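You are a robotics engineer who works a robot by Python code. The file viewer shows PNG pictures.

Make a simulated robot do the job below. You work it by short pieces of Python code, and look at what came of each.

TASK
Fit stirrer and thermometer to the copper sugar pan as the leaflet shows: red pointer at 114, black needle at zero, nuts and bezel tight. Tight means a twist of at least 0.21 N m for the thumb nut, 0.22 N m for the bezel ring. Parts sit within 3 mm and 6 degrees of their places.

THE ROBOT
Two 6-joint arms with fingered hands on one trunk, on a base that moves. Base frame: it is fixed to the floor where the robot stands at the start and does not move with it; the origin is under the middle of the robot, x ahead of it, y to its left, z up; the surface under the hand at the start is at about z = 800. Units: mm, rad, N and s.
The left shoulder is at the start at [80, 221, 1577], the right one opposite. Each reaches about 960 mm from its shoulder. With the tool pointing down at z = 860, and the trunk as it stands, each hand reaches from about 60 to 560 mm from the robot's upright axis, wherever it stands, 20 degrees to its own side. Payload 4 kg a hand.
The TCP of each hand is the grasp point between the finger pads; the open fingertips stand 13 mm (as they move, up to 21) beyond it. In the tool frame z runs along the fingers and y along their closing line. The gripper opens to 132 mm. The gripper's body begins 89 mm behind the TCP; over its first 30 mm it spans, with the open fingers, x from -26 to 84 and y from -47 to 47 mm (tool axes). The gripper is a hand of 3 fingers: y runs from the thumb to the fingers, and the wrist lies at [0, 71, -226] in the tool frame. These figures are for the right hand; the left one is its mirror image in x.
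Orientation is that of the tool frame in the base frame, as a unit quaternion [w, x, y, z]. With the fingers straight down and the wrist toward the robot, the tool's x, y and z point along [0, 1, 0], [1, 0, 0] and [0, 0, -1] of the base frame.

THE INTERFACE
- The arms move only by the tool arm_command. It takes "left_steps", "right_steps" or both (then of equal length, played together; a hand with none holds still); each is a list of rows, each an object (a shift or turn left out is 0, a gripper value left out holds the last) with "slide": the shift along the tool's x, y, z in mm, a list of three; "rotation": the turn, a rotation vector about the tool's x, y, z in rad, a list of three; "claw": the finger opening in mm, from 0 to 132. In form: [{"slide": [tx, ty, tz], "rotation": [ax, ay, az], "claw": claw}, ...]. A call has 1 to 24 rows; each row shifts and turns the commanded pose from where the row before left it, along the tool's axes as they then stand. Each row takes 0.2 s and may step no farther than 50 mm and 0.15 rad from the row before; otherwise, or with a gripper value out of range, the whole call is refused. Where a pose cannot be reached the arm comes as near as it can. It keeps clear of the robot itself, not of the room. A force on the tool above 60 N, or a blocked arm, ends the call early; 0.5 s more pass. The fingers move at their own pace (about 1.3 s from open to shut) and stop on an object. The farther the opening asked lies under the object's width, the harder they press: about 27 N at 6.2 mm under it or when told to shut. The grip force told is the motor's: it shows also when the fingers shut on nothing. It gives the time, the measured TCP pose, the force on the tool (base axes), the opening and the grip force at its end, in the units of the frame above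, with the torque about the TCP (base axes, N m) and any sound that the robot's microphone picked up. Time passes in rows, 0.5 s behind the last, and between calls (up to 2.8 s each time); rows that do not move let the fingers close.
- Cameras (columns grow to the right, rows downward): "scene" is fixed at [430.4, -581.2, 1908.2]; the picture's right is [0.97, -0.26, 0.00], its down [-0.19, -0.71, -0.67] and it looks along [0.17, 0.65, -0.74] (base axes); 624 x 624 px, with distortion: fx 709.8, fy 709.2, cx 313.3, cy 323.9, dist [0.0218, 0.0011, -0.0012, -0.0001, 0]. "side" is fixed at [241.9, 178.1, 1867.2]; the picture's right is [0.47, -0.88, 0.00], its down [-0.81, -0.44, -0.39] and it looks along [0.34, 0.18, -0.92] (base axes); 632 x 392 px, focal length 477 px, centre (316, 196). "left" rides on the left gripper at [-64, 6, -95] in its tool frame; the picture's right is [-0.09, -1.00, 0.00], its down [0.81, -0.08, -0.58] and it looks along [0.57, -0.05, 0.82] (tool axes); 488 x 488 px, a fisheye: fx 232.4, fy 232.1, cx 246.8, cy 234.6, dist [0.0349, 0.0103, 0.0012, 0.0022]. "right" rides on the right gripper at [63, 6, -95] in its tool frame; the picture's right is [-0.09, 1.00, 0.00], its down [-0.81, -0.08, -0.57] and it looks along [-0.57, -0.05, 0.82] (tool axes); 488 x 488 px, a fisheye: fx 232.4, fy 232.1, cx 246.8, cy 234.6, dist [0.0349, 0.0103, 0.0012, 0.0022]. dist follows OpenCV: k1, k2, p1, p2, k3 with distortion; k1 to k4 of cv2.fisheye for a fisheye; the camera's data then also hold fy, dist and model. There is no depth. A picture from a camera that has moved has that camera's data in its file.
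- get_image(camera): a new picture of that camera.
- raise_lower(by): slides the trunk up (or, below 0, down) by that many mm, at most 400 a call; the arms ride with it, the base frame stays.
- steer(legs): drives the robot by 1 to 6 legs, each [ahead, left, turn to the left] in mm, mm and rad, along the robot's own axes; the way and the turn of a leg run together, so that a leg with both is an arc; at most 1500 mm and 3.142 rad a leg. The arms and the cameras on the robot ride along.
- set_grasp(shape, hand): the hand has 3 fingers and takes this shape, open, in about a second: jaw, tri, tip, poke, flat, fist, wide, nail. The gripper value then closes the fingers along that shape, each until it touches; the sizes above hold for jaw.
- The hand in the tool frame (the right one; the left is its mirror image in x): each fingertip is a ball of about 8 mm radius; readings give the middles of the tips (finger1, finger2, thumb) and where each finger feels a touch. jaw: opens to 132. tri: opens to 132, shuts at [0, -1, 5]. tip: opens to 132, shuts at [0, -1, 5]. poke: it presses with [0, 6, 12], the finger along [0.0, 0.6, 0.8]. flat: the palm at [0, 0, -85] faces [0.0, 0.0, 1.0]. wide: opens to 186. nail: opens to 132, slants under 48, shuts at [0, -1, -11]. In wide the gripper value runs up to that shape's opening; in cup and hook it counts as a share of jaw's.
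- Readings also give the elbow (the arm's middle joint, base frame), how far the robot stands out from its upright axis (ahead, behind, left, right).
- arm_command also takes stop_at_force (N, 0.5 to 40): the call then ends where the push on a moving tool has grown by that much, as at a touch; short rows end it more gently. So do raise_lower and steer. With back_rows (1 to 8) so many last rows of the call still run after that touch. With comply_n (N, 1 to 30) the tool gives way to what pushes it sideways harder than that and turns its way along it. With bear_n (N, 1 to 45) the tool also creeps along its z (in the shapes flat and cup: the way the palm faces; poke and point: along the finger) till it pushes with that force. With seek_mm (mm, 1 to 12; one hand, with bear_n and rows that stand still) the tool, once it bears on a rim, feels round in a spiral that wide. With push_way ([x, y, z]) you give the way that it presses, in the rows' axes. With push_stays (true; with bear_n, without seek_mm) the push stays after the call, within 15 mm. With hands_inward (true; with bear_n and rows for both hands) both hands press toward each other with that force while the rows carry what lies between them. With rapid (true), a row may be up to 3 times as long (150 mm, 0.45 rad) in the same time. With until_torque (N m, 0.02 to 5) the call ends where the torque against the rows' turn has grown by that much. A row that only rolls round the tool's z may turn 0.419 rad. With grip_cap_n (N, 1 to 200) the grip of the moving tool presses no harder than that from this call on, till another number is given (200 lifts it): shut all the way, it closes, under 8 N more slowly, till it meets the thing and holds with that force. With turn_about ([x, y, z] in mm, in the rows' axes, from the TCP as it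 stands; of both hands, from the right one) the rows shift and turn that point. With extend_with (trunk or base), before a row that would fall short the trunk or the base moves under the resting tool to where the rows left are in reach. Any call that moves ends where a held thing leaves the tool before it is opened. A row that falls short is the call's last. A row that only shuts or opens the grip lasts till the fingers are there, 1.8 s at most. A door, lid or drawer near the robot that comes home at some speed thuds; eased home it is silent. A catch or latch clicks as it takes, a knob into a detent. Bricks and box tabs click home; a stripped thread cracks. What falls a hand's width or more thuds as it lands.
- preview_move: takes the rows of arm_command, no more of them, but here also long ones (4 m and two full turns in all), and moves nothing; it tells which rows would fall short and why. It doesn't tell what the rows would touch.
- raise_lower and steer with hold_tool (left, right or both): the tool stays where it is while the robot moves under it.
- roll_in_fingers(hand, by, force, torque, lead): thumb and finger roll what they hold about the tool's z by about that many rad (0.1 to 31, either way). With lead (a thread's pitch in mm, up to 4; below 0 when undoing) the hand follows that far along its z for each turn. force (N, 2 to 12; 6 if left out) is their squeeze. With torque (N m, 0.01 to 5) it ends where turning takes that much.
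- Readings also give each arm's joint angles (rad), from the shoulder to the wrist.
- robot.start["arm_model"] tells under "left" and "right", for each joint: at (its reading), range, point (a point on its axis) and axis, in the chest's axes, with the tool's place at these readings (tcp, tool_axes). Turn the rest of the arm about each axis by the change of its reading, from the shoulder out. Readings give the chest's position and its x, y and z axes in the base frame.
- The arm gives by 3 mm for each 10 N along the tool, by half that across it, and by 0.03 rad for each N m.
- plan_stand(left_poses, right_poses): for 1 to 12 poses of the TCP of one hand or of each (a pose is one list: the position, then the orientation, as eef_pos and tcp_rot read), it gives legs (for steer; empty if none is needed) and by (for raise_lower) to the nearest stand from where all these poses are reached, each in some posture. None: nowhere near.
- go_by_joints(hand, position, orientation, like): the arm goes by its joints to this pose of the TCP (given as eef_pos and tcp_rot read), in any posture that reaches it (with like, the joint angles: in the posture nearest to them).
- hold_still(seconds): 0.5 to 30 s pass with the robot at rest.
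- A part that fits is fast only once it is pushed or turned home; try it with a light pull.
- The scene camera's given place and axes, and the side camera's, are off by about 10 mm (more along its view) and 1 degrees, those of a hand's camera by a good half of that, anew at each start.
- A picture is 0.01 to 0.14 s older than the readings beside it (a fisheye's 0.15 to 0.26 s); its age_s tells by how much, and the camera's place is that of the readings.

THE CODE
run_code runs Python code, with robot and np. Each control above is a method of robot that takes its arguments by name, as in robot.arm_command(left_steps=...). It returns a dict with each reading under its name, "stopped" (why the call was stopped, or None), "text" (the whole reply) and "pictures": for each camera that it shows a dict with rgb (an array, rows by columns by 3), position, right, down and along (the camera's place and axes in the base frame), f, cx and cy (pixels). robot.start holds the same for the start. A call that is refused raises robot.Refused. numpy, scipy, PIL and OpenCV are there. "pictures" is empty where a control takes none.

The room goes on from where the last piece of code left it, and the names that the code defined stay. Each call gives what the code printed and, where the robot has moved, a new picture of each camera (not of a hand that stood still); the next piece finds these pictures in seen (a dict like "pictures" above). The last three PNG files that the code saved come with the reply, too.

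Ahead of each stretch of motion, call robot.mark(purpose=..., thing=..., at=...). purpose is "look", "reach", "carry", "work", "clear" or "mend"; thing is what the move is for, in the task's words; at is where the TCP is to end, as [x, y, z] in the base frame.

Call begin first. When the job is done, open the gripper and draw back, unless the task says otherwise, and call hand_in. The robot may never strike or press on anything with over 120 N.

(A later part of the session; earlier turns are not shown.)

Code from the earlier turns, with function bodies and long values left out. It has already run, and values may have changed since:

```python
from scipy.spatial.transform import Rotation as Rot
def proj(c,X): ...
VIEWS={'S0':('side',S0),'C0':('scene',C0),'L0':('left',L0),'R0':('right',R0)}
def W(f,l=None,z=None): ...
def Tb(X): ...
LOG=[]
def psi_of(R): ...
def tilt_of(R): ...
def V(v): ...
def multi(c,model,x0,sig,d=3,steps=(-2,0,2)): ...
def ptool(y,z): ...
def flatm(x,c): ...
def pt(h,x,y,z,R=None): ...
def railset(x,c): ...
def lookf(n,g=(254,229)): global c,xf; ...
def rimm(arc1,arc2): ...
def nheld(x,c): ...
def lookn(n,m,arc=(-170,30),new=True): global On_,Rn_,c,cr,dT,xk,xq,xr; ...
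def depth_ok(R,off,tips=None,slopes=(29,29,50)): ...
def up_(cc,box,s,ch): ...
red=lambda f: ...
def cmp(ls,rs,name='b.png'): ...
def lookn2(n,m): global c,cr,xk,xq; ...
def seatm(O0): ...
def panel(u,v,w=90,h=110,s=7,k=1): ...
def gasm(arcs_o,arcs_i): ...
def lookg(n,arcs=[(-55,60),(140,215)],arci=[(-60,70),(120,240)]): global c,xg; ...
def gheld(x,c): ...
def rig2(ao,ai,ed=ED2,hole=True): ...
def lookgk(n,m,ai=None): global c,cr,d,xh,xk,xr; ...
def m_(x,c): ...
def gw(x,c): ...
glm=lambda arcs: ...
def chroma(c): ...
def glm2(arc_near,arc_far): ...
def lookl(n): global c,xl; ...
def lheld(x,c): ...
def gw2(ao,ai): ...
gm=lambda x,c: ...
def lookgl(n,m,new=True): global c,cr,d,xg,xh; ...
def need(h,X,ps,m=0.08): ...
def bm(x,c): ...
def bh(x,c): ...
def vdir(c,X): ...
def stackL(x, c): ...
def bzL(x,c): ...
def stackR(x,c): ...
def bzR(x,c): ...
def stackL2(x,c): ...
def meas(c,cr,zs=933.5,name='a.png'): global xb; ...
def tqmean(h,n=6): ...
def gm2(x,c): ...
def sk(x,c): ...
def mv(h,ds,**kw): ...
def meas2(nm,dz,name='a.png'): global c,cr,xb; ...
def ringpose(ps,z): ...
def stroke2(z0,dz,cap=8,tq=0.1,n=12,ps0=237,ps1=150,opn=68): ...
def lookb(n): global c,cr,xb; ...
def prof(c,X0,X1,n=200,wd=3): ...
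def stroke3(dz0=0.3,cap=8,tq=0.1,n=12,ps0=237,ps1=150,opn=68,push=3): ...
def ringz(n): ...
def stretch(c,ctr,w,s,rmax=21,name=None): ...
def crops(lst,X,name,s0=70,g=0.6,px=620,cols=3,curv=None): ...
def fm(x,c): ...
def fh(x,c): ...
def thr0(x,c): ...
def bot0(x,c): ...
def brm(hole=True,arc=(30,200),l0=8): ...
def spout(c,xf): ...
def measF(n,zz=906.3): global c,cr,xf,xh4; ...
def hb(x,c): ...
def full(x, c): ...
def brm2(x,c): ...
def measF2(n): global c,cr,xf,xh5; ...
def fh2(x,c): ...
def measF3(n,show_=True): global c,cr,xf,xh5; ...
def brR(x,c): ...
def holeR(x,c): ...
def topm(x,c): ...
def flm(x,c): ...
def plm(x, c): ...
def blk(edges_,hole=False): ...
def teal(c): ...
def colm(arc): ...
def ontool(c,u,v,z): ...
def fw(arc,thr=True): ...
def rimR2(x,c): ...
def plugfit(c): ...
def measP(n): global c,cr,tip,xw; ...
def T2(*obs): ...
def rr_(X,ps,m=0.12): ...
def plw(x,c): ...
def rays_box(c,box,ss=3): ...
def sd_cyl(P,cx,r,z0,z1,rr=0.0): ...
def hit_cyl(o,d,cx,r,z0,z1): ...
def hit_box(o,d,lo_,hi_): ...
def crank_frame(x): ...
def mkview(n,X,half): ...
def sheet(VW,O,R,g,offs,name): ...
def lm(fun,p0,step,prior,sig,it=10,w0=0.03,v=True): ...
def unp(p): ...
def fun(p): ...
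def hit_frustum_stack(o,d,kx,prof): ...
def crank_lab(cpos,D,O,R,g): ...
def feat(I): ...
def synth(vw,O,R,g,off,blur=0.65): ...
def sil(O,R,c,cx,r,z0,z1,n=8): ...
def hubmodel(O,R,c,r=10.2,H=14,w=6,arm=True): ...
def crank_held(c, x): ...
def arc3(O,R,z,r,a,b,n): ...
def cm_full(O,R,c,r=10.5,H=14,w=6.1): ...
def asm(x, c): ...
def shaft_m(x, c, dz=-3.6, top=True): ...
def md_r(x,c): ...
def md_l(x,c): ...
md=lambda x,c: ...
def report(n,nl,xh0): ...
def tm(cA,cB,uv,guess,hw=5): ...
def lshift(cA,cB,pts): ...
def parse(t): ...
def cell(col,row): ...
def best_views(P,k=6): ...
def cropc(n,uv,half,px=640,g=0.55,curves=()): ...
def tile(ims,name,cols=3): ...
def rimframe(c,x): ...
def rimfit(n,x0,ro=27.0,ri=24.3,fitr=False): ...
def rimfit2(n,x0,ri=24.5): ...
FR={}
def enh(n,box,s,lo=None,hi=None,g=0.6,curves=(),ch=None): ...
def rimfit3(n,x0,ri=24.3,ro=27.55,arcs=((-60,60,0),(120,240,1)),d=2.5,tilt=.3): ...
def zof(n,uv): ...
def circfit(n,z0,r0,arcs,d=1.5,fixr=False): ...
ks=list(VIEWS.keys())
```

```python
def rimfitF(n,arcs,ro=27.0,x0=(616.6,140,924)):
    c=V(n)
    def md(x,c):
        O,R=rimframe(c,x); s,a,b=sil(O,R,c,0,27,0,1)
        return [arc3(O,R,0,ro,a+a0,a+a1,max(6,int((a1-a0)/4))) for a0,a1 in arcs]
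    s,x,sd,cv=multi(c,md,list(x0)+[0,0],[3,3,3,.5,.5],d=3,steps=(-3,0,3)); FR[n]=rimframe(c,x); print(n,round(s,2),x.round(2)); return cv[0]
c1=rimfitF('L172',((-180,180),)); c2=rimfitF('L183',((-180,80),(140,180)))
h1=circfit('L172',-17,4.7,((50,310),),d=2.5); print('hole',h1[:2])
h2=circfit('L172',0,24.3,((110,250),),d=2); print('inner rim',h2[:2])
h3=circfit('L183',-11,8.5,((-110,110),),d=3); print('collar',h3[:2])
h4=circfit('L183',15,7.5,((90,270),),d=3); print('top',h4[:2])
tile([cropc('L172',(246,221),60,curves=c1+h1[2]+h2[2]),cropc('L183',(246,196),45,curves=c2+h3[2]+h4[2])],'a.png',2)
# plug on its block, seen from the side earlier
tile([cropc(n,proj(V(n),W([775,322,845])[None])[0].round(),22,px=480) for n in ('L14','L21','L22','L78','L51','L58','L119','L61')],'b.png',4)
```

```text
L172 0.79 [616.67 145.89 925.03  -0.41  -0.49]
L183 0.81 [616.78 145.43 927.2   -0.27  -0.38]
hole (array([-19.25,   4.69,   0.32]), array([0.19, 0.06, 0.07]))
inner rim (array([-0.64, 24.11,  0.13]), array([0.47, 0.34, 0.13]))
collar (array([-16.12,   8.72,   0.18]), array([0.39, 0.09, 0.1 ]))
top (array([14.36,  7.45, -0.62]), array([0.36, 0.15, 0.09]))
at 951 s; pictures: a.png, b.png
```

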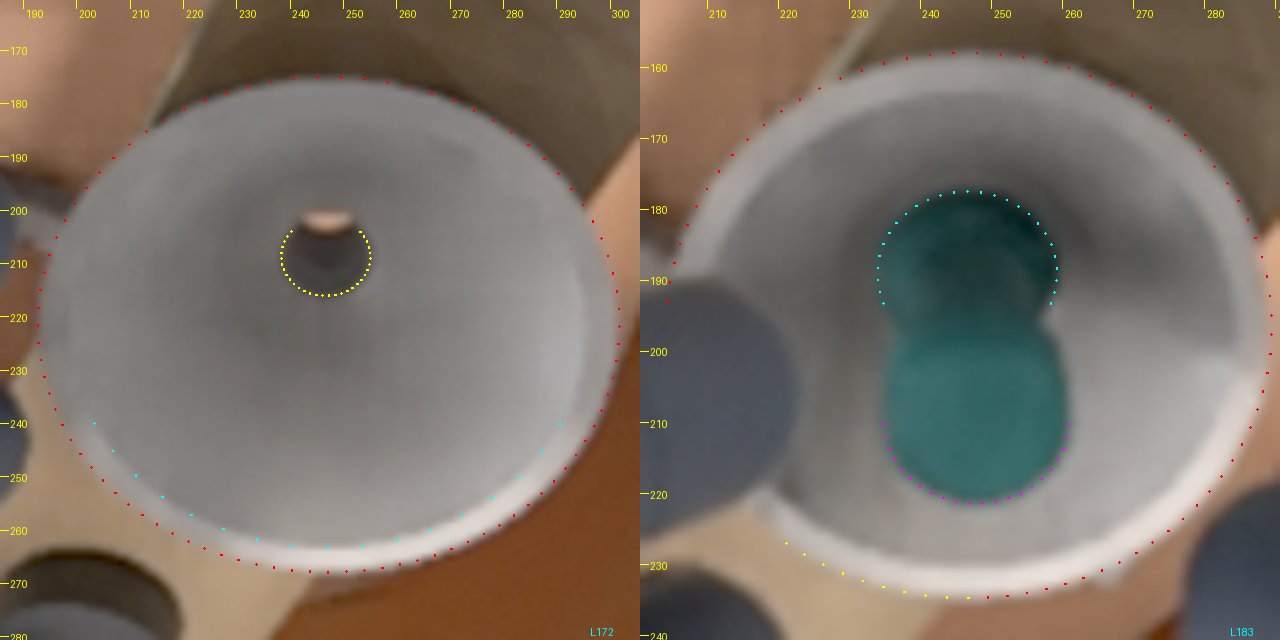

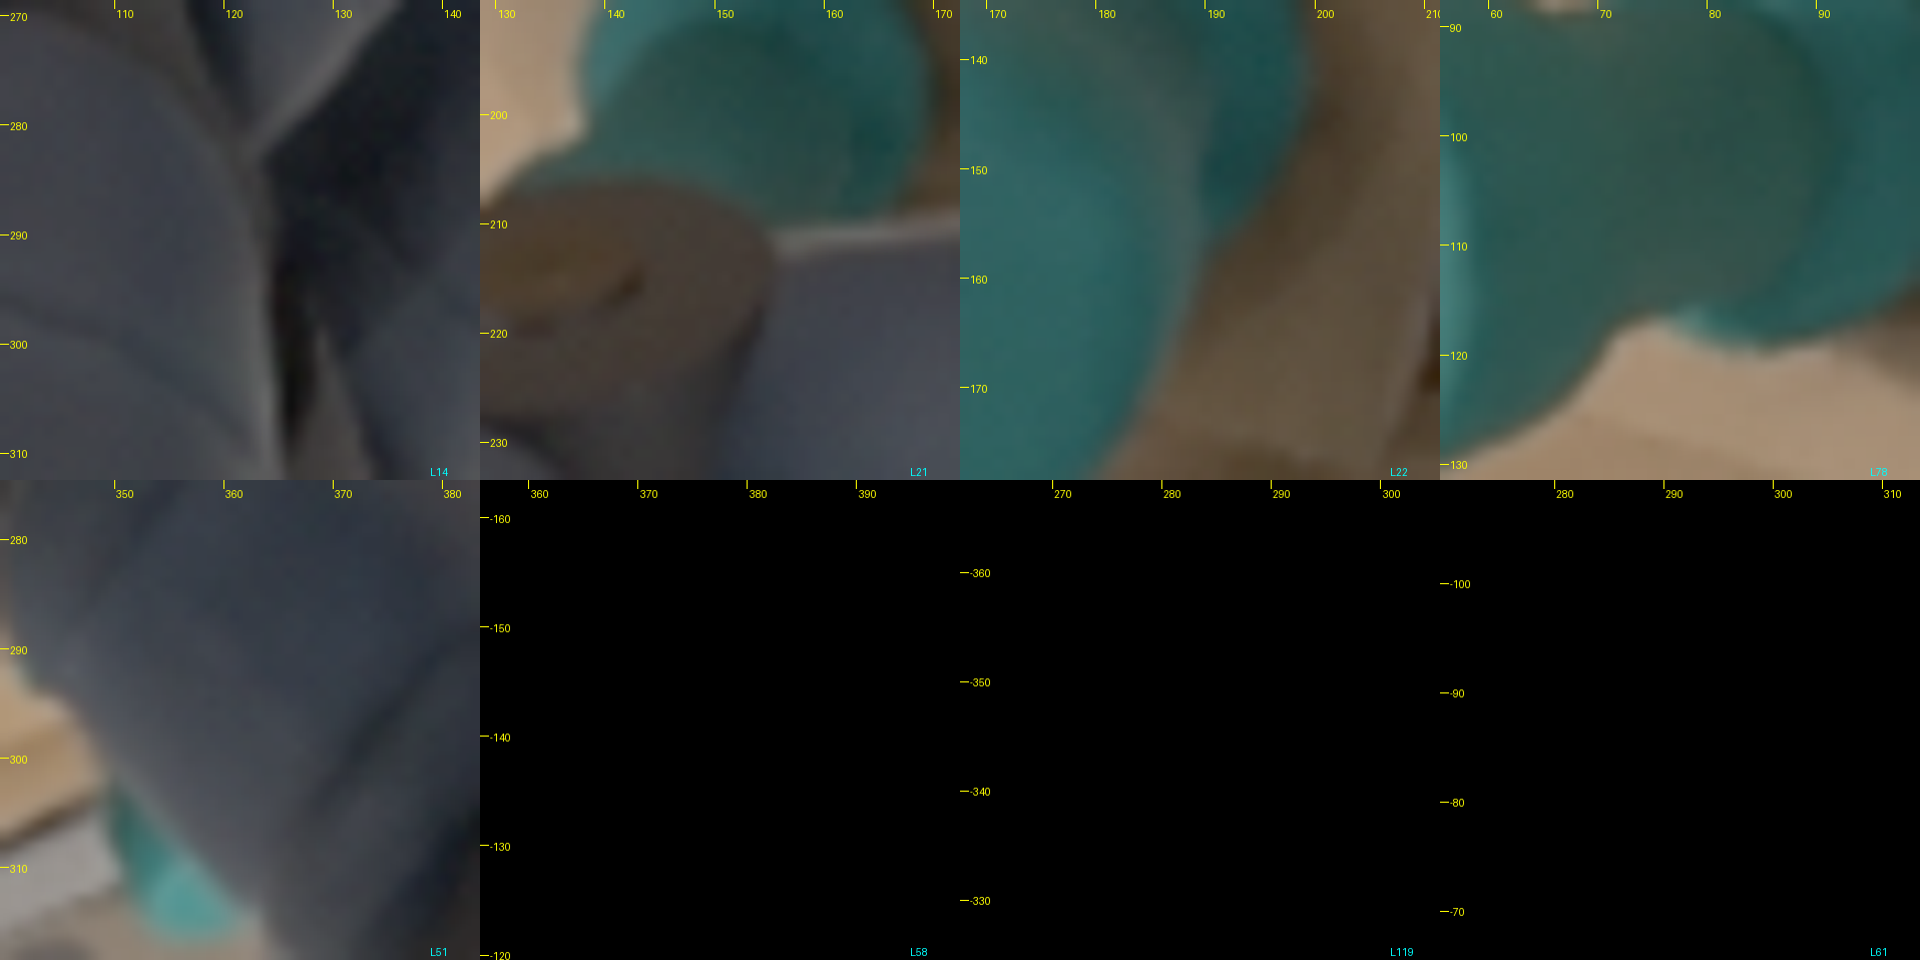

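```python
for n in ('R22','R24','R21'):
    c=V(n); P=Tb(c['tool'][0]+c['tool'][1]@np.array([0,1.5,-3.])); s,x,sd,cv=rimfit3(n,P,arcs=((-70,70,0),(110,250,0),(120,240,1)),d=3); FR[n]=rimframe(c,x); print(n,round(s,2),x.round(2))
n='L67'; c=V(n); s,x,sd,cv67=rimfit3(n,[618,14,934],arcs=((-70,70,0),(-70,70,1),(100,260,1))); FR[n]=rimframe(c,x); print(n,round(s,2),x.round(2))
f1=circfit('R22',-23,19.5,((90,270),),d=2.5); print('floor',f1[:2])
f2=circfit('R22',-16,19.8,((100,260),),d=1.5); print('ledge inner',f2[:2])
f3=circfit('R22',-16,24.3,((100,260),),d=1.5,fixr=True); print('ledge outer',f3[:2])
f4=circfit('L77',-14.5,23.3,((90,270),),d=1.5); print('dial edge',f4[:2])
f5=circfit('L67',-17,17.5,((80,280),),d=2.5); print('coil top',f5[:2])
u,v=proj(V('L67'),FR['L67'][0][None])[0]
tile([enh('R22',(205,170,320,285),6,curves=f1[2]+f2[2]+f3[2]),enh('L77',(220,183,305,268),8,curves=f4[2]).resize((690,690)),enh('L67',(int(u)-42,int(v)-45,int(u)+43,int(v)+40),8,curves=f5[2]).resize((690,690))],'a.png',2)
```

```text
R22 0.66 [ 616.13   12.59 1036.4     0.21   -0.58]
R24 0.71 [617.38  14.4  933.86   0.23  -0.13]
R21 0.76 [ 944.22 -305.37 1028.3    -0.12   -0.56]
L67 0.74 [620.01  15.11 938.02   0.21   0.04]
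floor (array([-22.42,  20.69,   0.17]), array([0.42, 0.22, 0.12]))
ledge inner (array([-14.12,  19.82,  -0.67]), array([0.53, 0.34, 0.2 ]))
ledge outer (array([-15.34,  24.3 ,   0.15]), array([0.16, 0.01, 0.15]))
dial edge (array([-13.66,  23.96,   0.35]), array([0.5 , 0.26, 0.15]))
coil top (array([-16.52,  16.75,  -1.05]), array([0.49, 0.21, 0.13]))
at 951 s; pictures: a.png
```

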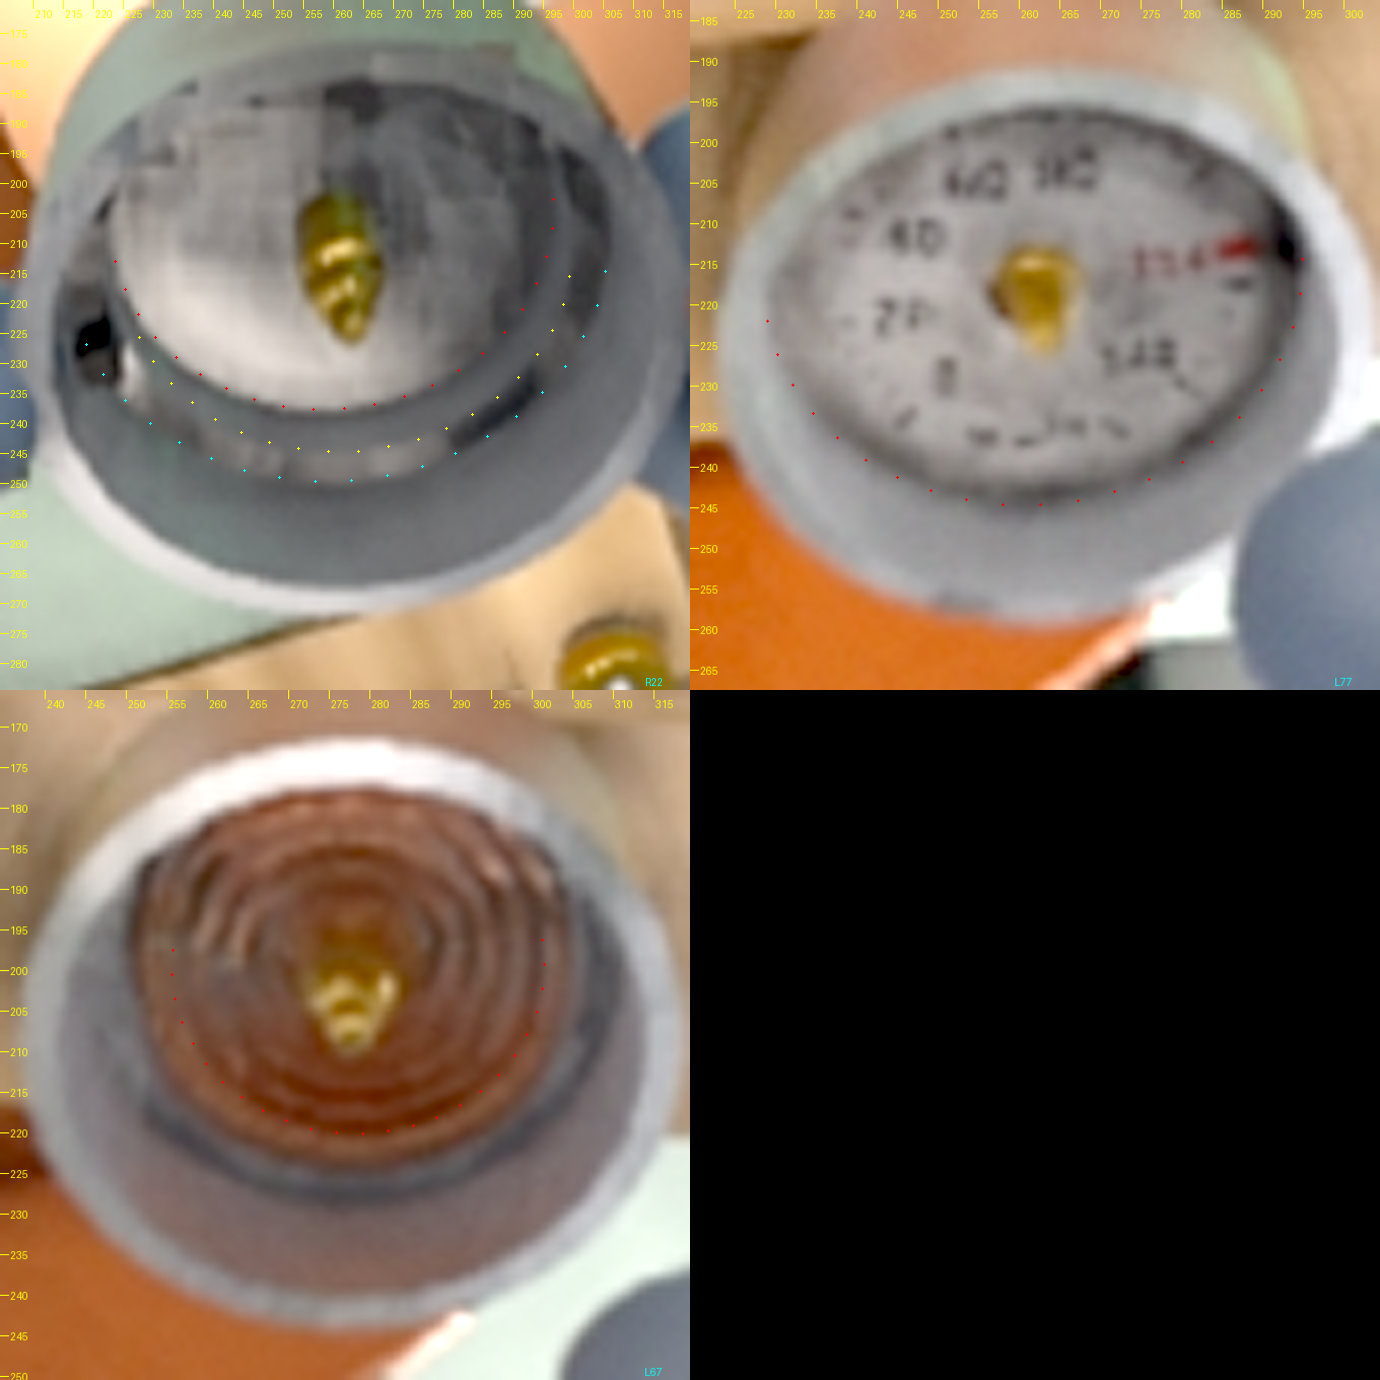

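```python
ks=list(VIEWS.keys()); P=W([617.3,15.5,930]); L=[]
for n in ks[ks.index('L139'):]:
    c_=V(n); d=P-c_['position']; D=np.linalg.norm(d)
    if D<230 and d@c_['along']/D>0.6: L.append(n); print(n,round(D),round(np.degrees(np.arccos(-d[2]/D))),end=' | ')
ims=[]
for n in L[:24]:
    c_=V(n); u,v=proj(c_,P[None])[0]; hf=int(24*232/np.linalg.norm(P-c_['position']))
    ims.append(enh(n,(int(u)-hf,int(v)-hf,int(u)+hf,int(v)+hf),5,g=0.8).resize((330,330)))
tile(ims,'a.png',6)
```

```text
L139 139 27 | L143 135 28 | L144 127 29 | L145 127 29 | L146 129 29 | L147 124 30 | L148 121 31 | L149 119 32 | L150 119 32 | L151 118 32 | L152 118 31 | L153 116 31 | L154 116 32 | L155 117 34 | L156 117 34 | L161 227 54 | L162 215 60 | L163 216 61 | L164 215 62 | L165 215 62 | L166 214 61 | L167 213 62 | L168 213 62 | L169 212 62 | L170 211 62 | L171 208 64 | L172 208 64 | L177 226 55 | L178 216 59 | L179 216 60 | L180 214 61 | L181 211 62 | L182 211 62 | L183 227 55 | R85 167 8 | R86 145 10 | R87 146 11 | R88 144 10 | R89 146 10 | R90 133 11 |
at 951 s; pictures: a.png
```

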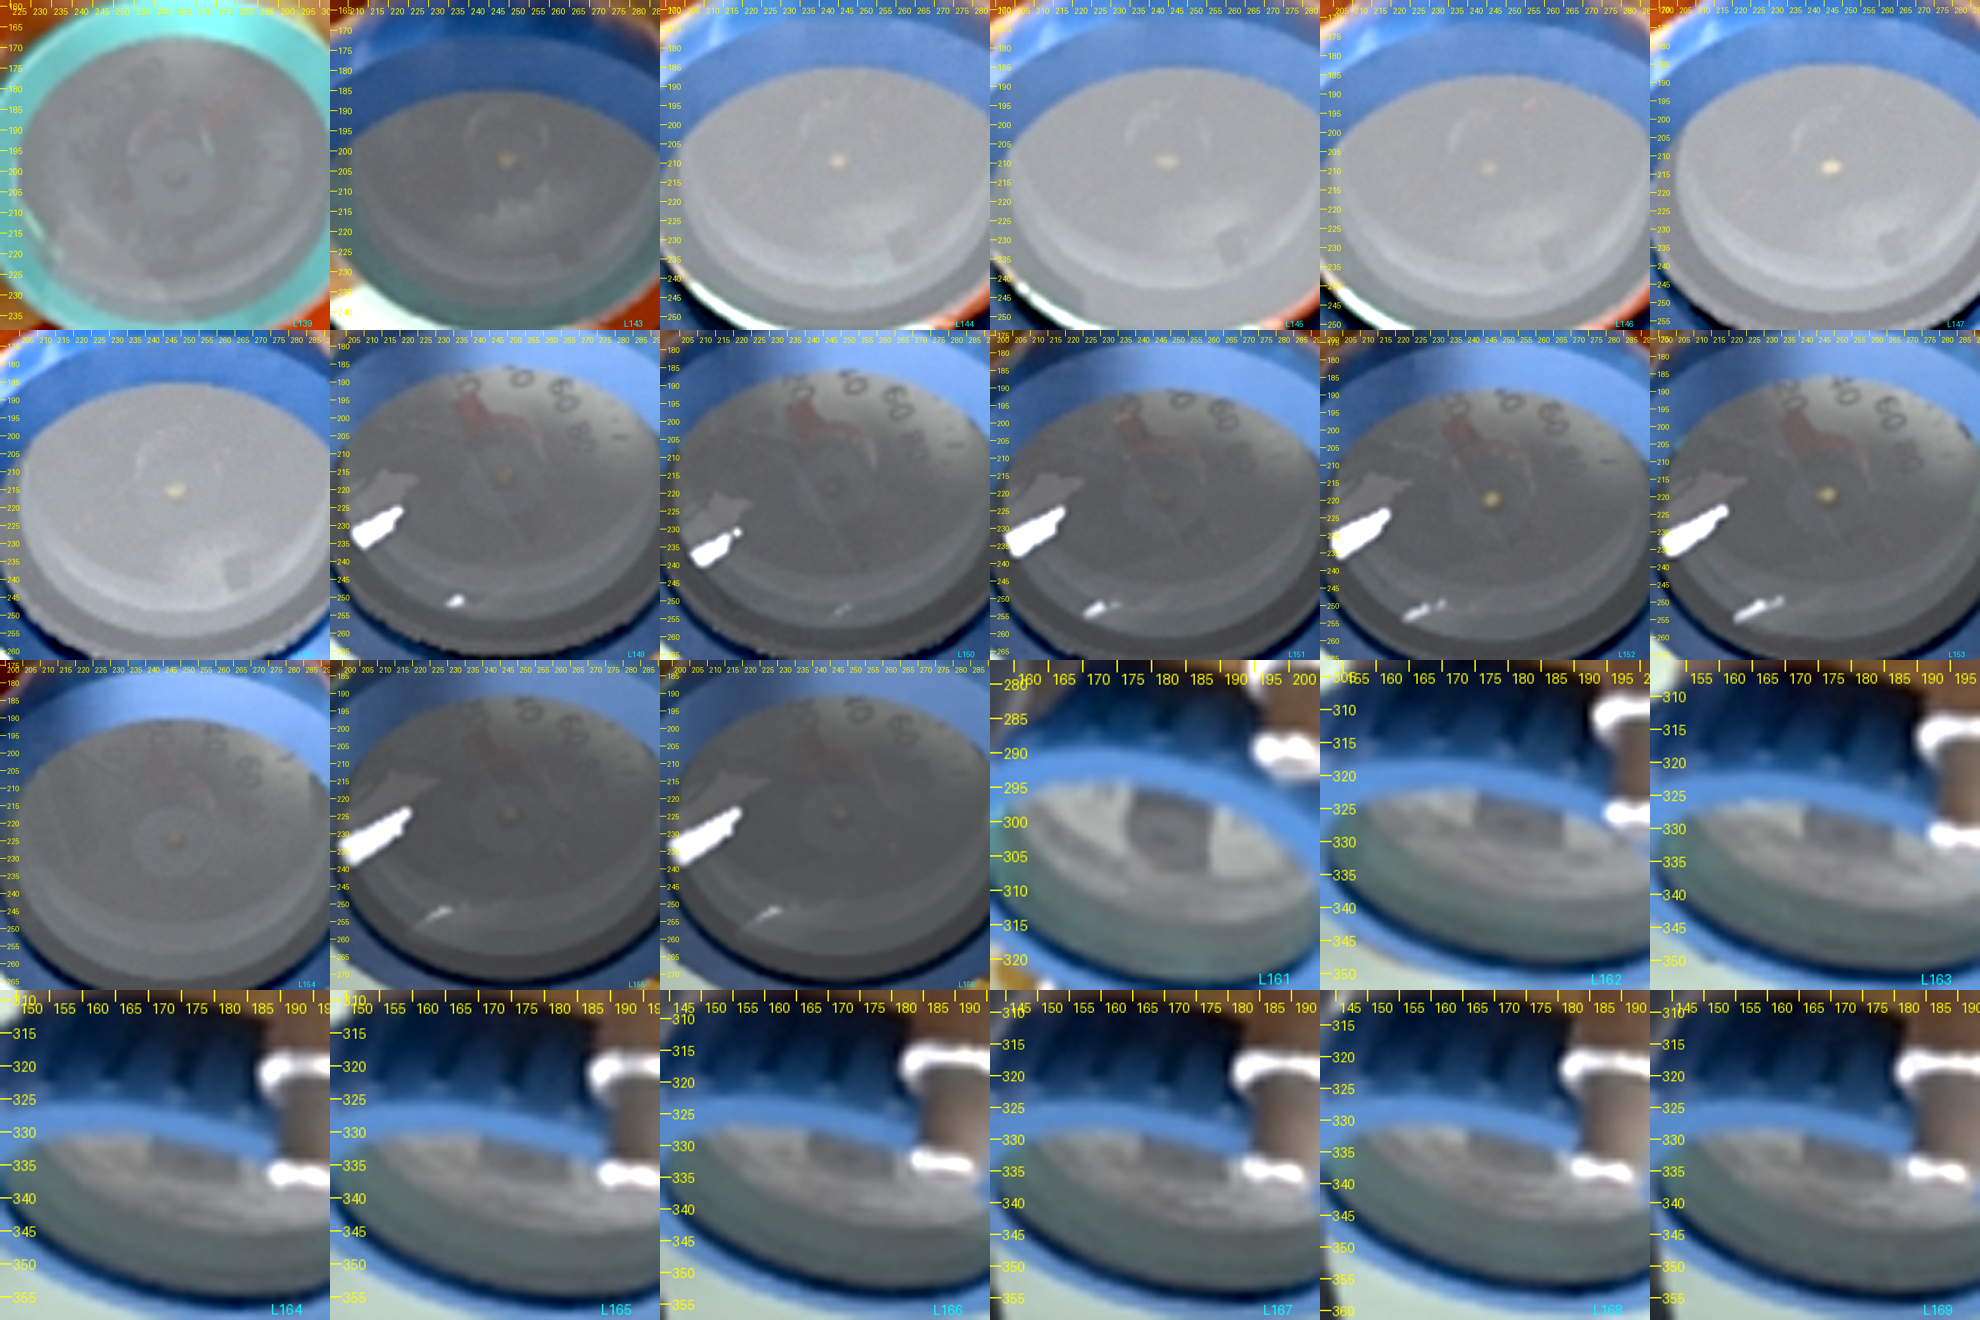

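```python
def enh2(n,uv,hf,s=12,lo=2,hi=98):
    c_=V(n); u,v=[int(a) for a in uv]; A=c_['f32'][v-hf:v+hf,u-hf:u+hf]; return enh(n,(u-hf,v-hf,u+hf,v+hf),s,np.percentile(A,lo),np.percentile(A,hi),g=1.0)
tile([enh2('L152',(246,216),22,14),enh2('L153',(245,215),22,14),enh2('L154',(244,220),22,14),enh2('L156',(245,220),22,14),enh2('L139',(259,196),22,14),enh2('R90',(201,110),22,14)],'a.png')
ks=list(VIEWS.keys()); print(ks[ks.index('L153'):ks.index('L162')])
for n in ('L157','L158','L159'): print(n,Tb(V(n)['tool'][0]).round(0))
```

```text
['L153', 'R_153', 'L154', 'R_154', 'L155', 'R_155', 'L156', 'L157', 'R73', 'L158', 'L159', 'L160', 'S_b', 'L161', 'R74']
L157 [777. 519. 884.]
L158 [773. 523. 857.]
L159 [774. 523. 856.]
at 951 s; pictures: a.png
```

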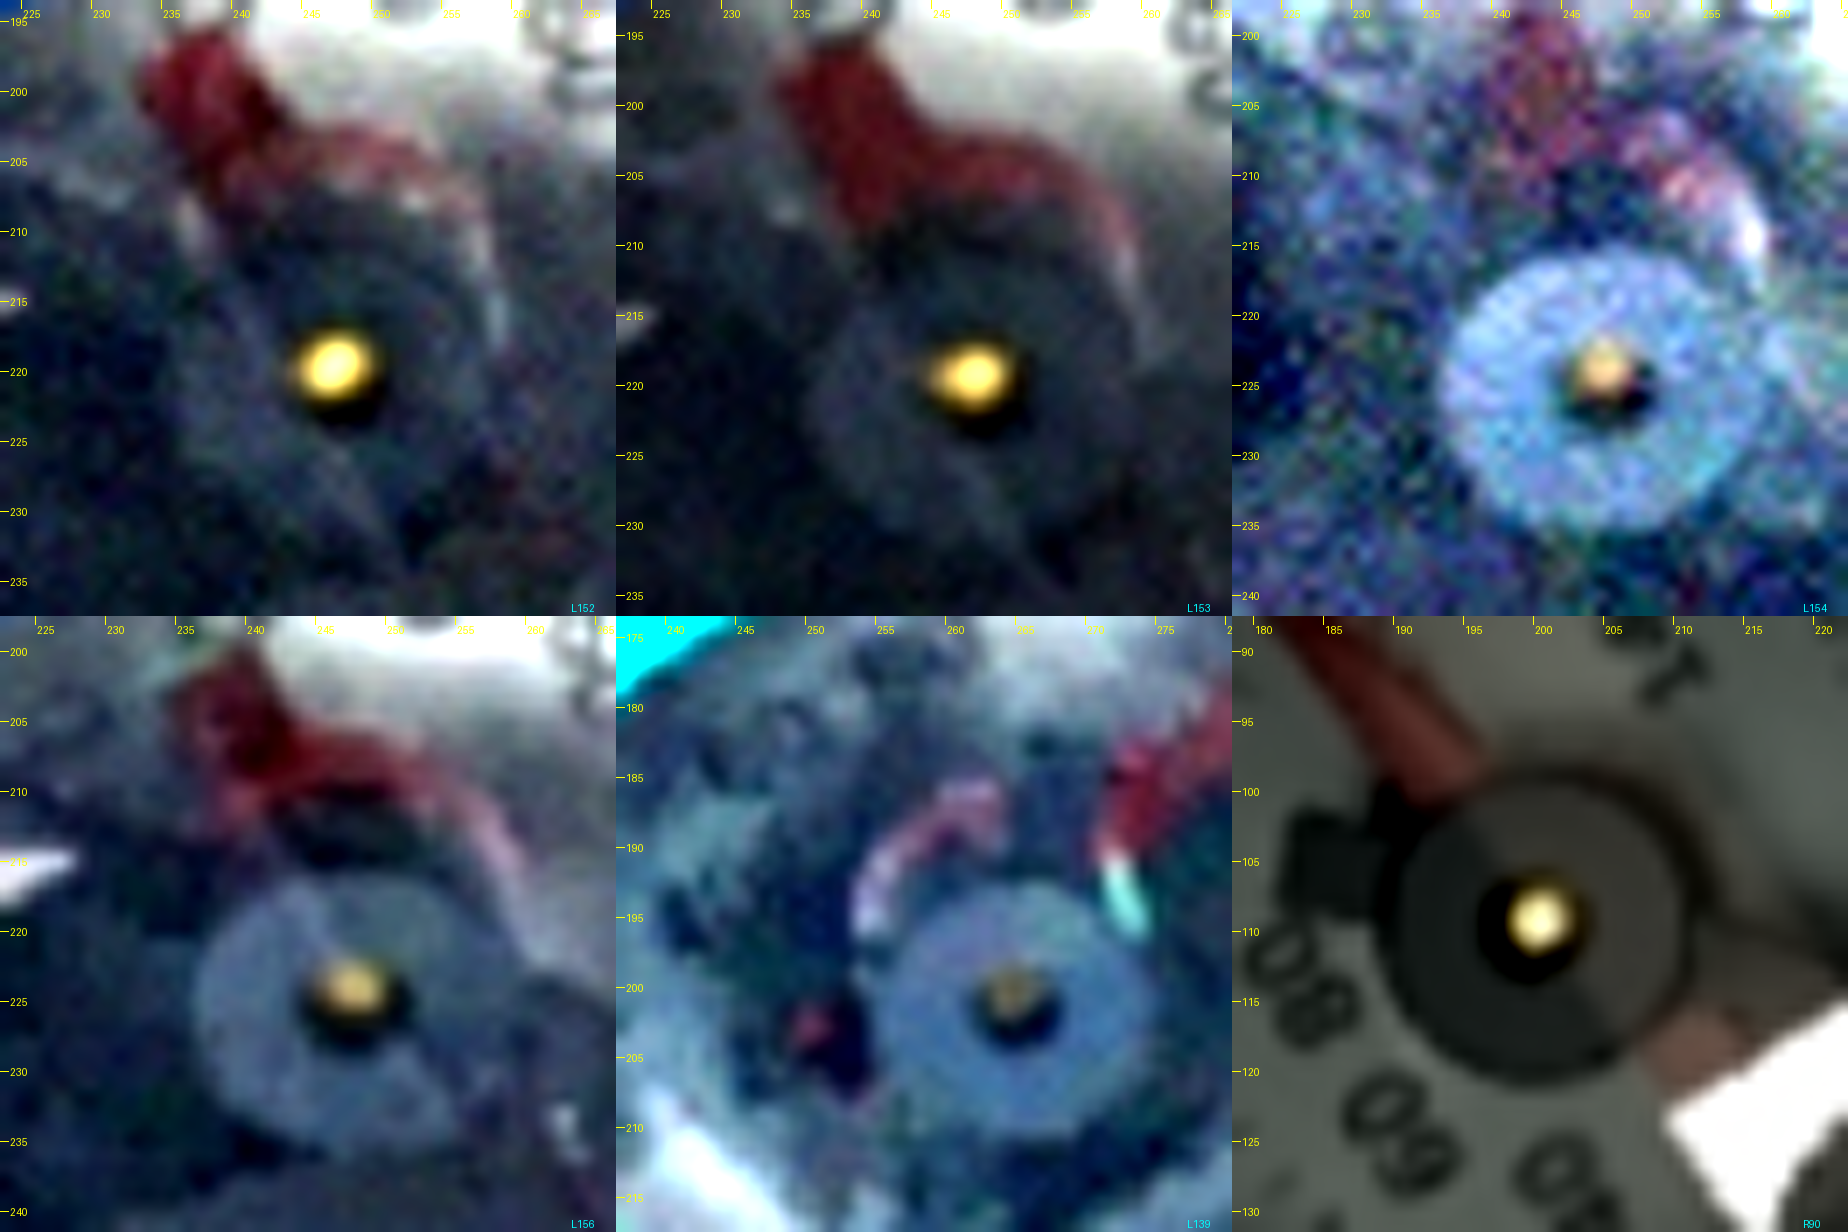

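```python
def qR(q): w,x,y,z=q; return Rot.from_quat([x,y,z,w]).as_matrix()
for i in range(265,349):
    e=LOG[i]
    if 'left_eef_pos' not in e: continue
    R=qR(e['left_tcp_rot'])
    print(i,e['clock'],Tb(np.array(e['left_eef_pos'])).round(1),'psi %.0f t %.0f'%(psi_of(R),tilt_of(R)),'F',np.round(e.get('left_mean force',e['left_wrist_force']),1).tolist(),'Tz',e['left_wrist_torque'][2],'gap',e['left_finger_gap'],'grip',e['left_grip_force'],e['left_shape'],(e['stopped'] or '')[:45])
```

```text
265 707.1 [617.6  17.4 930.2] psi 47 t 2 F [-0.0, -0.8, 1.2] Tz 0.04 gap 46.8 grip 0.0 nail 
266 709.0 [621.1  24.2 960.5] psi 50 t 0 F [-1.0, 0.6, 0.8] Tz 0.03 gap 47.9 grip 0.0 nail 
267 713.4 [611.7 497.2 827.3] psi 112 t 1 F [0.3, -0.6, 0.1] Tz 0.02 gap 47.9 grip 0.0 nail 
268 715.5 [611.2 497.6 812.7] psi 112 t 1 F [1.1, 0.4, 0.5] Tz -0.02 gap 47.9 grip 0.1 nail 
269 716.7 [609.8 496.1 810.4] psi 112 t 1 F [0.2, 1.0, -0.6] Tz 0.01 gap 47.9 grip 0.0 nail 
270 717.8 [610.7 497.2 806.7] psi 112 t 1 F [-0.4, 0.4, 0.8] Tz -0.02 gap 47.8 grip 0.0 nail 
271 718.9 [610.6 497.5 807. ] psi 112 t 1 F [-0.1, 0.4, 4.5] Tz 0.01 gap 40.9 grip 5.5 nail 
272 720.5 [609.4 496.3 832.2] psi 112 t 1 F [0.3, 0.3, 0.5] Tz 0.01 gap 40.3 grip 4.7 nail 
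273 724.3 [618.4 203.3 976.8] psi 77 t 0 F [0.6, -0.6, 1.2] Tz -0.01 gap 40.2 grip 4.7 nail 
274 727.2 [618.2  18.1 942.2] psi 48 t 3 F [-0.3, -1.1, 0.3] Tz 0.02 gap 40.2 grip 5.6 nail 
275 728.4 [619.6  19.3 933.7] psi 48 t 3 F [-1.3, 0.3, -0.8] Tz -0.02 gap 40.2 grip 4.9 nail 
276 729.2 [617.9  17.  932. ] psi 48 t 3 F [0.3, 0.8, 1.5] Tz 0.04 gap 40.2 grip 5.1 nail 
277 730.3 [618.7  16.9 933.3] psi 48 t 3 F [-0.6, 0.7, 1.6] Tz 0.03 gap 40.3 grip 4.8 nail 
278 731.3 [618.8  16.7 932.8] psi 48 t 3 F [-0.1, 0.1, 0.8] Tz 0.02 gap 47.6 grip 0.1 nail 
279 733.0 [622.2  25.  963.2] psi 50 t 0 F [0.9, 0.0, -0.3] Tz -0.03 gap 47.9 grip 0.1 nail 
280 736.4 [594.7 213.9 983.2] psi -28 t 22 F [-0.2, 0.3, -0.3] Tz 0.0 gap 47.9 grip 0.1 nail 
281 739.4 [588.  418.6 871.8] psi -113 t 0 F [-0.1, -0.1, 0.0] Tz -0.01 gap 47.9 grip 0.0 nail 
282 740.3 [587.6 418.6 871.5] psi -113 t 0 F [-0.2, 0.0, -0.6] Tz 0.0 gap 128.0 grip 0.1 jaw 
283 742.5 [591.  416.6 832.8] psi -113 t 0 F [0.9, -0.3, -0.4] Tz -0.03 gap 74.3 grip 0.0 jaw 
284 743.5 [590.  417.5 825.3] psi -113 t 0 F [-0.3, -1.0, 1.5] Tz -0.01 gap 74.8 grip 0.1 jaw 
285 745.0 [590.  417.6 825.2] psi -113 t 0 F [0.1, 0.1, 0.0] Tz -0.05 gap 55.9 grip 11.9 jaw 
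286 746.4 [589.2 415.1 846.8] psi -113 t 0 F [0.1, -0.2, 0.5] Tz -0.01 gap 55.8 grip 12.0 jaw 
287 751.4 [619.3  15.5 960.5] psi -123 t 0 F [0.3, -1.0, -0.1] Tz 0.05 gap 55.6 grip 12.2 jaw 
288 752.4 [619.9  18.2 952.8] psi -123 t 0 F [0.5, -0.3, 2.3] Tz -0.02 gap 55.6 grip 12.2 jaw 
289 753.5 [620.1  17.  951.9] psi -123 t 0 F [0.0, -0.1, 3.0] Tz -0.01 gap 55.6 grip 12.3 jaw 
290 754.0 [620.1  17.  951.9] psi -123 t 0 F [-0.0, -0.4, 3.3] Tz 0.0 gap 55.6 grip 12.3 jaw 
291 754.5 [620.1  17.  951.9] psi -123 t 0 F [-0.3, 0.2, 3.3] Tz 0.02 gap 55.6 grip 12.3 jaw 
292 755.0 [620.1  17.  952. ] psi -123 t 0 F [0.1, -0.6, 2.8] Tz 0.0 gap 55.6 grip 11.4 jaw 
293 755.5 [620.1  17.  952. ] psi -123 t 0 F [0.2, 0.2, 3.2] Tz 0.01 gap 55.6 grip 12.4 jaw 
294 756.1 [620.1  17.  952. ] psi -123 t 0 F [0.1, 0.1, 3.3] Tz -0.02 gap 55.6 grip 12.4 jaw 
295 756.6 [620.1  17.  952. ] psi -123 t 0 F [0.1, -0.6, 2.9] Tz -0.02 gap 55.6 grip 11.9 jaw 
296 757.4 [619.2  17.  952.7] psi -123 t 0 F [0.1, -0.7, -0.3] Tz -0.05 gap 55.6 grip 12.2 jaw 
297 759.5 [619.9  17.  947.3] psi -123 t 0 F [0.3, 0.0, -1.2] Tz 0.01 gap 55.6 grip 12.3 jaw stopped in row 8 (left hand): the force on th
298 760.0 [619.8  17.1 947.5] psi -123 t 0 F [0.1, -0.1, -0.1] Tz -0.01 gap 55.6 grip 12.4 jaw 
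299 760.5 [619.8  17.  947.5] psi -123 t 0 F [-0.1, 0.0, -0.4] Tz -0.01 gap 55.6 grip 12.1 jaw 
300 761.6 [619.8  16.  943.7] psi -123 t 0 F [0.3, -0.6, 0.5] Tz 0.01 gap 52.8 grip 11.2 jaw 
301 762.1 [619.9  15.9 943.7] psi -123 t 0 F [0.2, -0.8, 2.6] Tz 0.01 gap 52.8 grip 11.8 jaw 
302 762.6 [619.9  15.9 943.7] psi -123 t 0 F [-0.2, -0.3, 3.0] Tz 0.02 gap 52.8 grip 11.9 jaw 
303 763.1 [619.9  15.9 943.7] psi -123 t 0 F [-0.3, -0.6, 2.6] Tz -0.02 gap 52.8 grip 12.1 jaw 
304 763.6 [619.9  15.9 943.7] psi -123 t 0 F [0.2, 0.2, 2.6] Tz 0.02 gap 52.8 grip 11.5 jaw 
305 765.4 [619.   14.7 943.2] psi -166 t 0 F [0.6, -1.4, 3.3] Tz 0.01 gap 52.8 grip 12.2 jaw 
306 767.1 [617.5  14.9 942.7] psi 150 t 0 F [-0.4, -2.9, 3.2] Tz 0.04 gap 53.0 grip 12.6 jaw 
307 767.6 [617.5  14.9 942.6] psi 150 t 0 F [-0.9, -3.1, 3.1] Tz 0.05 gap 53.0 grip 11.8 jaw 
308 768.1 [617.6  14.9 942.6] psi 150 t 0 F [-0.5, -3.0, 2.8] Tz 0.04 gap 53.0 grip 11.5 jaw 
309 773.5 [620.   17.5 944.1] psi -123 t 0 F [0.2, -0.8, 0.0] Tz 0.01 gap 56.0 grip 7.9 jaw 
310 776.4 [618.3  16.8 943.7] psi 150 t 0 F [-0.8, -1.7, 1.5] Tz 0.04 gap 56.0 grip 8.3 jaw 
311 780.3 [619.   17.7 942.5] psi -123 t 0 F [0.3, 0.1, -0.3] Tz -0.01 gap 56.4 grip 8.2 jaw 
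312 783.3 [618.8  16.2 940.7] psi 150 t 0 F [0.5, -1.6, 2.7] Tz 0.03 gap 56.3 grip 8.0 jaw 
313 787.1 [620.1  16.8 942.1] psi -123 t 0 F [-0.4, -0.3, -0.0] Tz -0.03 gap 56.1 grip 7.8 jaw 
314 790.2 [617.8  15.  940.8] psi 150 t 0 F [-0.1, -0.7, 0.7] Tz 0.04 gap 55.9 grip 7.9 jaw 
315 794.0 [620.1  17.4 941.3] psi -123 t 0 F [0.1, -0.2, 0.0] Tz 0.0 gap 56.3 grip 8.2 jaw 
316 796.9 [618.7  14.3 940.7] psi 150 t 0 F [0.0, -1.0, 3.4] Tz 0.04 gap 56.0 grip 8.5 jaw 
317 800.6 [620.5  17.6 941. ] psi -123 t 0 F [0.1, -1.0, 0.2] Tz 0.0 gap 56.6 grip 7.6 jaw 
318 803.6 [619.1  14.9 940.7] psi 150 t 0 F [1.7, -1.6, 1.2] Tz 0.0 gap 56.6 grip 8.1 jaw 
319 807.3 [620.1  16.7 941.8] psi -123 t 0 F [0.0, -0.5, 0.5] Tz -0.03 gap 57.0 grip 7.9 jaw 
320 810.5 [617.7  14.8 940.6] psi 150 t 0 F [-0.6, -0.9, 3.2] Tz 0.03 gap 56.7 grip 7.9 jaw 
321 814.2 [619.8  16.5 941.2] psi -123 t 0 F [-0.2, -0.2, 0.2] Tz 0.0 gap 56.7 grip 8.4 jaw 
322 817.5 [618.3  14.8 941.3] psi 150 t 0 F [-0.2, -0.6, 1.7] Tz -0.02 gap 56.3 grip 7.7 jaw 
323 821.4 [620.4  16.3 940.1] psi -123 t 0 F [-0.2, -0.0, 0.3] Tz -0.01 gap 56.4 grip 7.8 jaw 
324 824.6 [617.8  13.6 941. ] psi 150 t 0 F [1.0, 0.3, 1.0] Tz 0.06 gap 56.3 grip 8.2 jaw 
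325 828.4 [619.9  16.  940.7] psi -123 t 0 F [0.1, 0.2, 0.1] Tz -0.01 gap 56.3 grip 7.8 jaw 
326 831.6 [618.1  13.2 939.5] psi 150 t 0 F [-1.3, 1.9, 3.9] Tz 0.03 gap 55.9 grip 8.0 jaw 
327 835.4 [619.7  15.4 939.1] psi -123 t 0 F [0.0, 0.6, -0.3] Tz 0.03 gap 55.2 grip 9.7 jaw 
328 838.8 [618.6  15.5 939.5] psi 150 t 0 F [0.5, 0.4, 1.8] Tz 0.04 gap 55.2 grip 9.6 jaw 
329 842.8 [619.1  16.5 941. ] psi -123 t 0 F [0.2, -0.6, -0.2] Tz 0.06 gap 56.1 grip 10.2 jaw 
330 846.3 [617.2  14.6 938.5] psi 150 t 0 F [-0.3, -0.2, 3.8] Tz 0.04 gap 55.8 grip 10.0 jaw 
331 850.3 [618.9  17.2 939.4] psi -123 t 0 F [-0.2, -0.5, 0.3] Tz 0.02 gap 56.0 grip 10.1 jaw 
332 853.4 [619.8  16.3 939.1] psi 169 t 0 F [1.1, 0.2, 1.1] Tz -0.01 gap 56.3 grip 9.6 jaw stopped in row 12 (left hand): the torque gre
333 854.0 [620.1  15.9 938.9] psi 169 t 0 F [-0.1, 1.5, 3.8] Tz 0.04 gap 55.7 grip 15.4 jaw 
334 854.7 [620.2  15.9 939.1] psi 166 t 0 F [0.3, 0.0, 2.0] Tz 0.17 gap 55.7 grip 15.2 jaw 
335 855.4 [620.2  15.9 939.1] psi 164 t 0 F [-0.6, -0.1, 0.6] Tz 0.22 gap 55.7 grip 15.4 jaw 
336 856.2 [620.2  15.8 938.9] psi 162 t 0 F [0.8, -0.4, 3.0] Tz 0.25 gap 55.7 grip 14.6 jaw 
337 856.9 [620.1  15.6 938.9] psi 159 t 0 F [1.0, 1.1, 3.5] Tz 0.22 gap 55.7 grip 15.0 jaw 
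338 857.9 [620.2  15.7 939. ] psi 157 t 1 F [1.1, 0.3, 1.9] Tz 0.27 gap 55.7 grip 15.2 jaw 
339 858.8 [620.2  15.7 939.1] psi 155 t 0 F [0.1, -1.9, 1.4] Tz 0.27 gap 55.7 grip 15.4 jaw 
340 859.5 [620.1  15.8 938.7] psi 153 t 0 F [0.8, -0.8, 3.2] Tz 0.28 gap 55.7 grip 14.4 jaw 
341 860.4 [620.   15.7 938.7] psi 150 t 0 F [0.8, -1.3, 4.7] Tz 0.33 gap 55.7 grip 15.3 jaw 
342 860.9 [620.1  15.8 938.7] psi 150 t 0 F [0.6, -1.9, 3.6] Tz 0.32 gap 55.7 grip 14.7 jaw 
343 861.4 [620.1  15.8 938.7] psi 150 t 0 F [0.4, -1.5, 3.2] Tz 0.3 gap 55.7 grip 15.1 jaw 
344 861.9 [620.1  15.8 938.7] psi 150 t 0 F [0.8, -1.2, 3.5] Tz 0.32 gap 55.7 grip 15.0 jaw 
345 863.0 [619.5  16.  936.4] psi 150 t 0 F [0.1, -0.5, 1.5] Tz 0.02 gap 66.7 grip 0.1 jaw 
346 866.9 [679.  213.5 985.6] psi -147 t 0 F [-0.9, 0.4, -0.5] Tz -0.01 gap 67.1 grip 0.0 jaw 
347 869.9 [778.7 516.3 881. ] psi -118 t 0 F [-0.6, -0.2, -1.0] Tz 0.04 gap 67.1 grip 0.2 jaw 
348 871.9 [774.9 519.5 854.4] psi -118 t 0 F [0.0, 0.6, -0.5] Tz 0.02 gap 62.3 grip 0.0 jaw
at 951 s; pictures: none, as the robot has not moved
```

```python
import types
fs=[(int(v.__code__.co_filename[4:]) if v.__code__.co_filename.startswith('code') and v.__code__.co_filename[4:].isdigit() else -1,k) for k,v in list(globals().items()) if isinstance(v,types.FunctionType)]
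print(sorted([f for f in fs if f[0]>150]))
tile([cropc(n,(247,225),85,px=480,g=0.5) for n in ('L129','L132','L133','L134','L135','L137','L138','L139','L141','L143','L148','L156')],'a.png',4)
```

```text
[(151, 'resat'), (152, 'mgz'), (152, 'ptrm'), (157, 'rl'), (158, 'pcurves'), (158, 'pframe'), (158, 'pheld'), (159, 'pfit'), (161, 'look_ptr'), (165, 'needle'), (165, 'nframe'), (165, 'railB'), (168, 'Rr'), (169, 'g8_'), (169, 'nfit'), (169, 'rails'), (170, 'nframe2'), (170, 'nm2'), (176, 'clr'), (183, 'ncv'), (183, 'nfr'), (186, 'rails2'), (187, 'stand'), (188, 'ptool'), (190, 'flatm'), (193, 'pt'), (205, 'railset'), (206, 'lookf'), (211, 'redm'), (211, 'rimm'), (212, 'lookn'), (212, 'nheld'), (213, 'depth_ok'), (218, 'red'), (218, 'up_'), (219, 'cmp'), (220, 'lookn2'), (225, 'seatm'), (227, 'panel'), (229, 'gasm'), (230, 'lookg'), (232, 'gheld'), (234, 'rig2'), (235, 'lookgk'), (238, 'casehid'), (238, 'gw'), (238, 'm_'), (239, 'glm'), (240, 'chroma'), (240, 'glm2'), (241, 'lookl'), (246, 'gw2'), (246, 'lheld'), (248, 'gm'), (248, 'lookgl'), (258, 'need'), (263, 'bm'), (265, 'bh'), (267, 'bzL'), (267, 'stackL'), (267, 'vdir'), (268, 'bzR'), (268, 'stackR'), (269, 'meas'), (269, 'stackL2'), (271, 'gm2'), (271, 'sk'), (271, 'tqmean'), (272, 'meas2'), (272, 'mv'), (276, 'lookb'), (276, 'ringpose'), (276, 'stroke2'), (277, 'prof'), (278, 'ringz'), (278, 'stroke3'), (283, 'stretch'), (284, 'crops'), (286, 'fm'), (288, 'fh'), (292, 'bot0'), (292, 'thr0'), (293, 'brm'), (293, 'spout'), (294, 'measF'), (296, 'bsh'), (296, 'hb'), (297, 'brm2'), (297, 'full'), (298, 'measF2'), (299, 'fh2'), (300, 'measF3'), (303, 'brR'), (303, 'holeR'), (303, 'rimR'), (310, 'flm'), (310, 'model'), (310, 'topm'), (311, 'plm'), (314, 'blk'), (315, 'colm'), (315, 'teal'), (316, 'ontool'), (317, 'fw'),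 (317, 'rimR2'), (318, 'measP'), (318, 'plugfit'), (324, 'T2'), (326, 'rr_'), (327, 'plw'), (337, 'crank_frame'), (337, 'hit_box'), (337, 'hit_cyl'), (337, 'mkview'), (337, 'rays_box'), (337, 'sd_cyl'), (337, 'sheet'), (338, 'fun'), (338, 'lm'), (338, 'unp'), (339, 'crank_lab'), (339, 'feat'), (339, 'hit_frustum_stack'), (339, 'synth'), (342, 'hubmodel'), (342, 'sil'), (345, 'crank_held'), (346, 'arc3'), (346, 'cm_full'), (352, 'asm'), (353, 'md_l'), (353, 'md_r'), (353, 'shaft_m'), (354, 'md'), (356, 'report'), (357, 'tm'), (358, 'lshift'), (362, 'parse'), (363, 'best_views'), (363, 'cell'), (367, 'cropc'), (367, 'tile'), (370, 'rimfit'), (370, 'rimframe'), (371, 'rimfit2'), (372, 'enh'), (373, 'rimfit3'), (374, 'circfit'), (374, 'zof'), (378, 'rimfitF'), (381, 'enh2'), (382, 'qR')]
at 951 s; pictures: a.png
```

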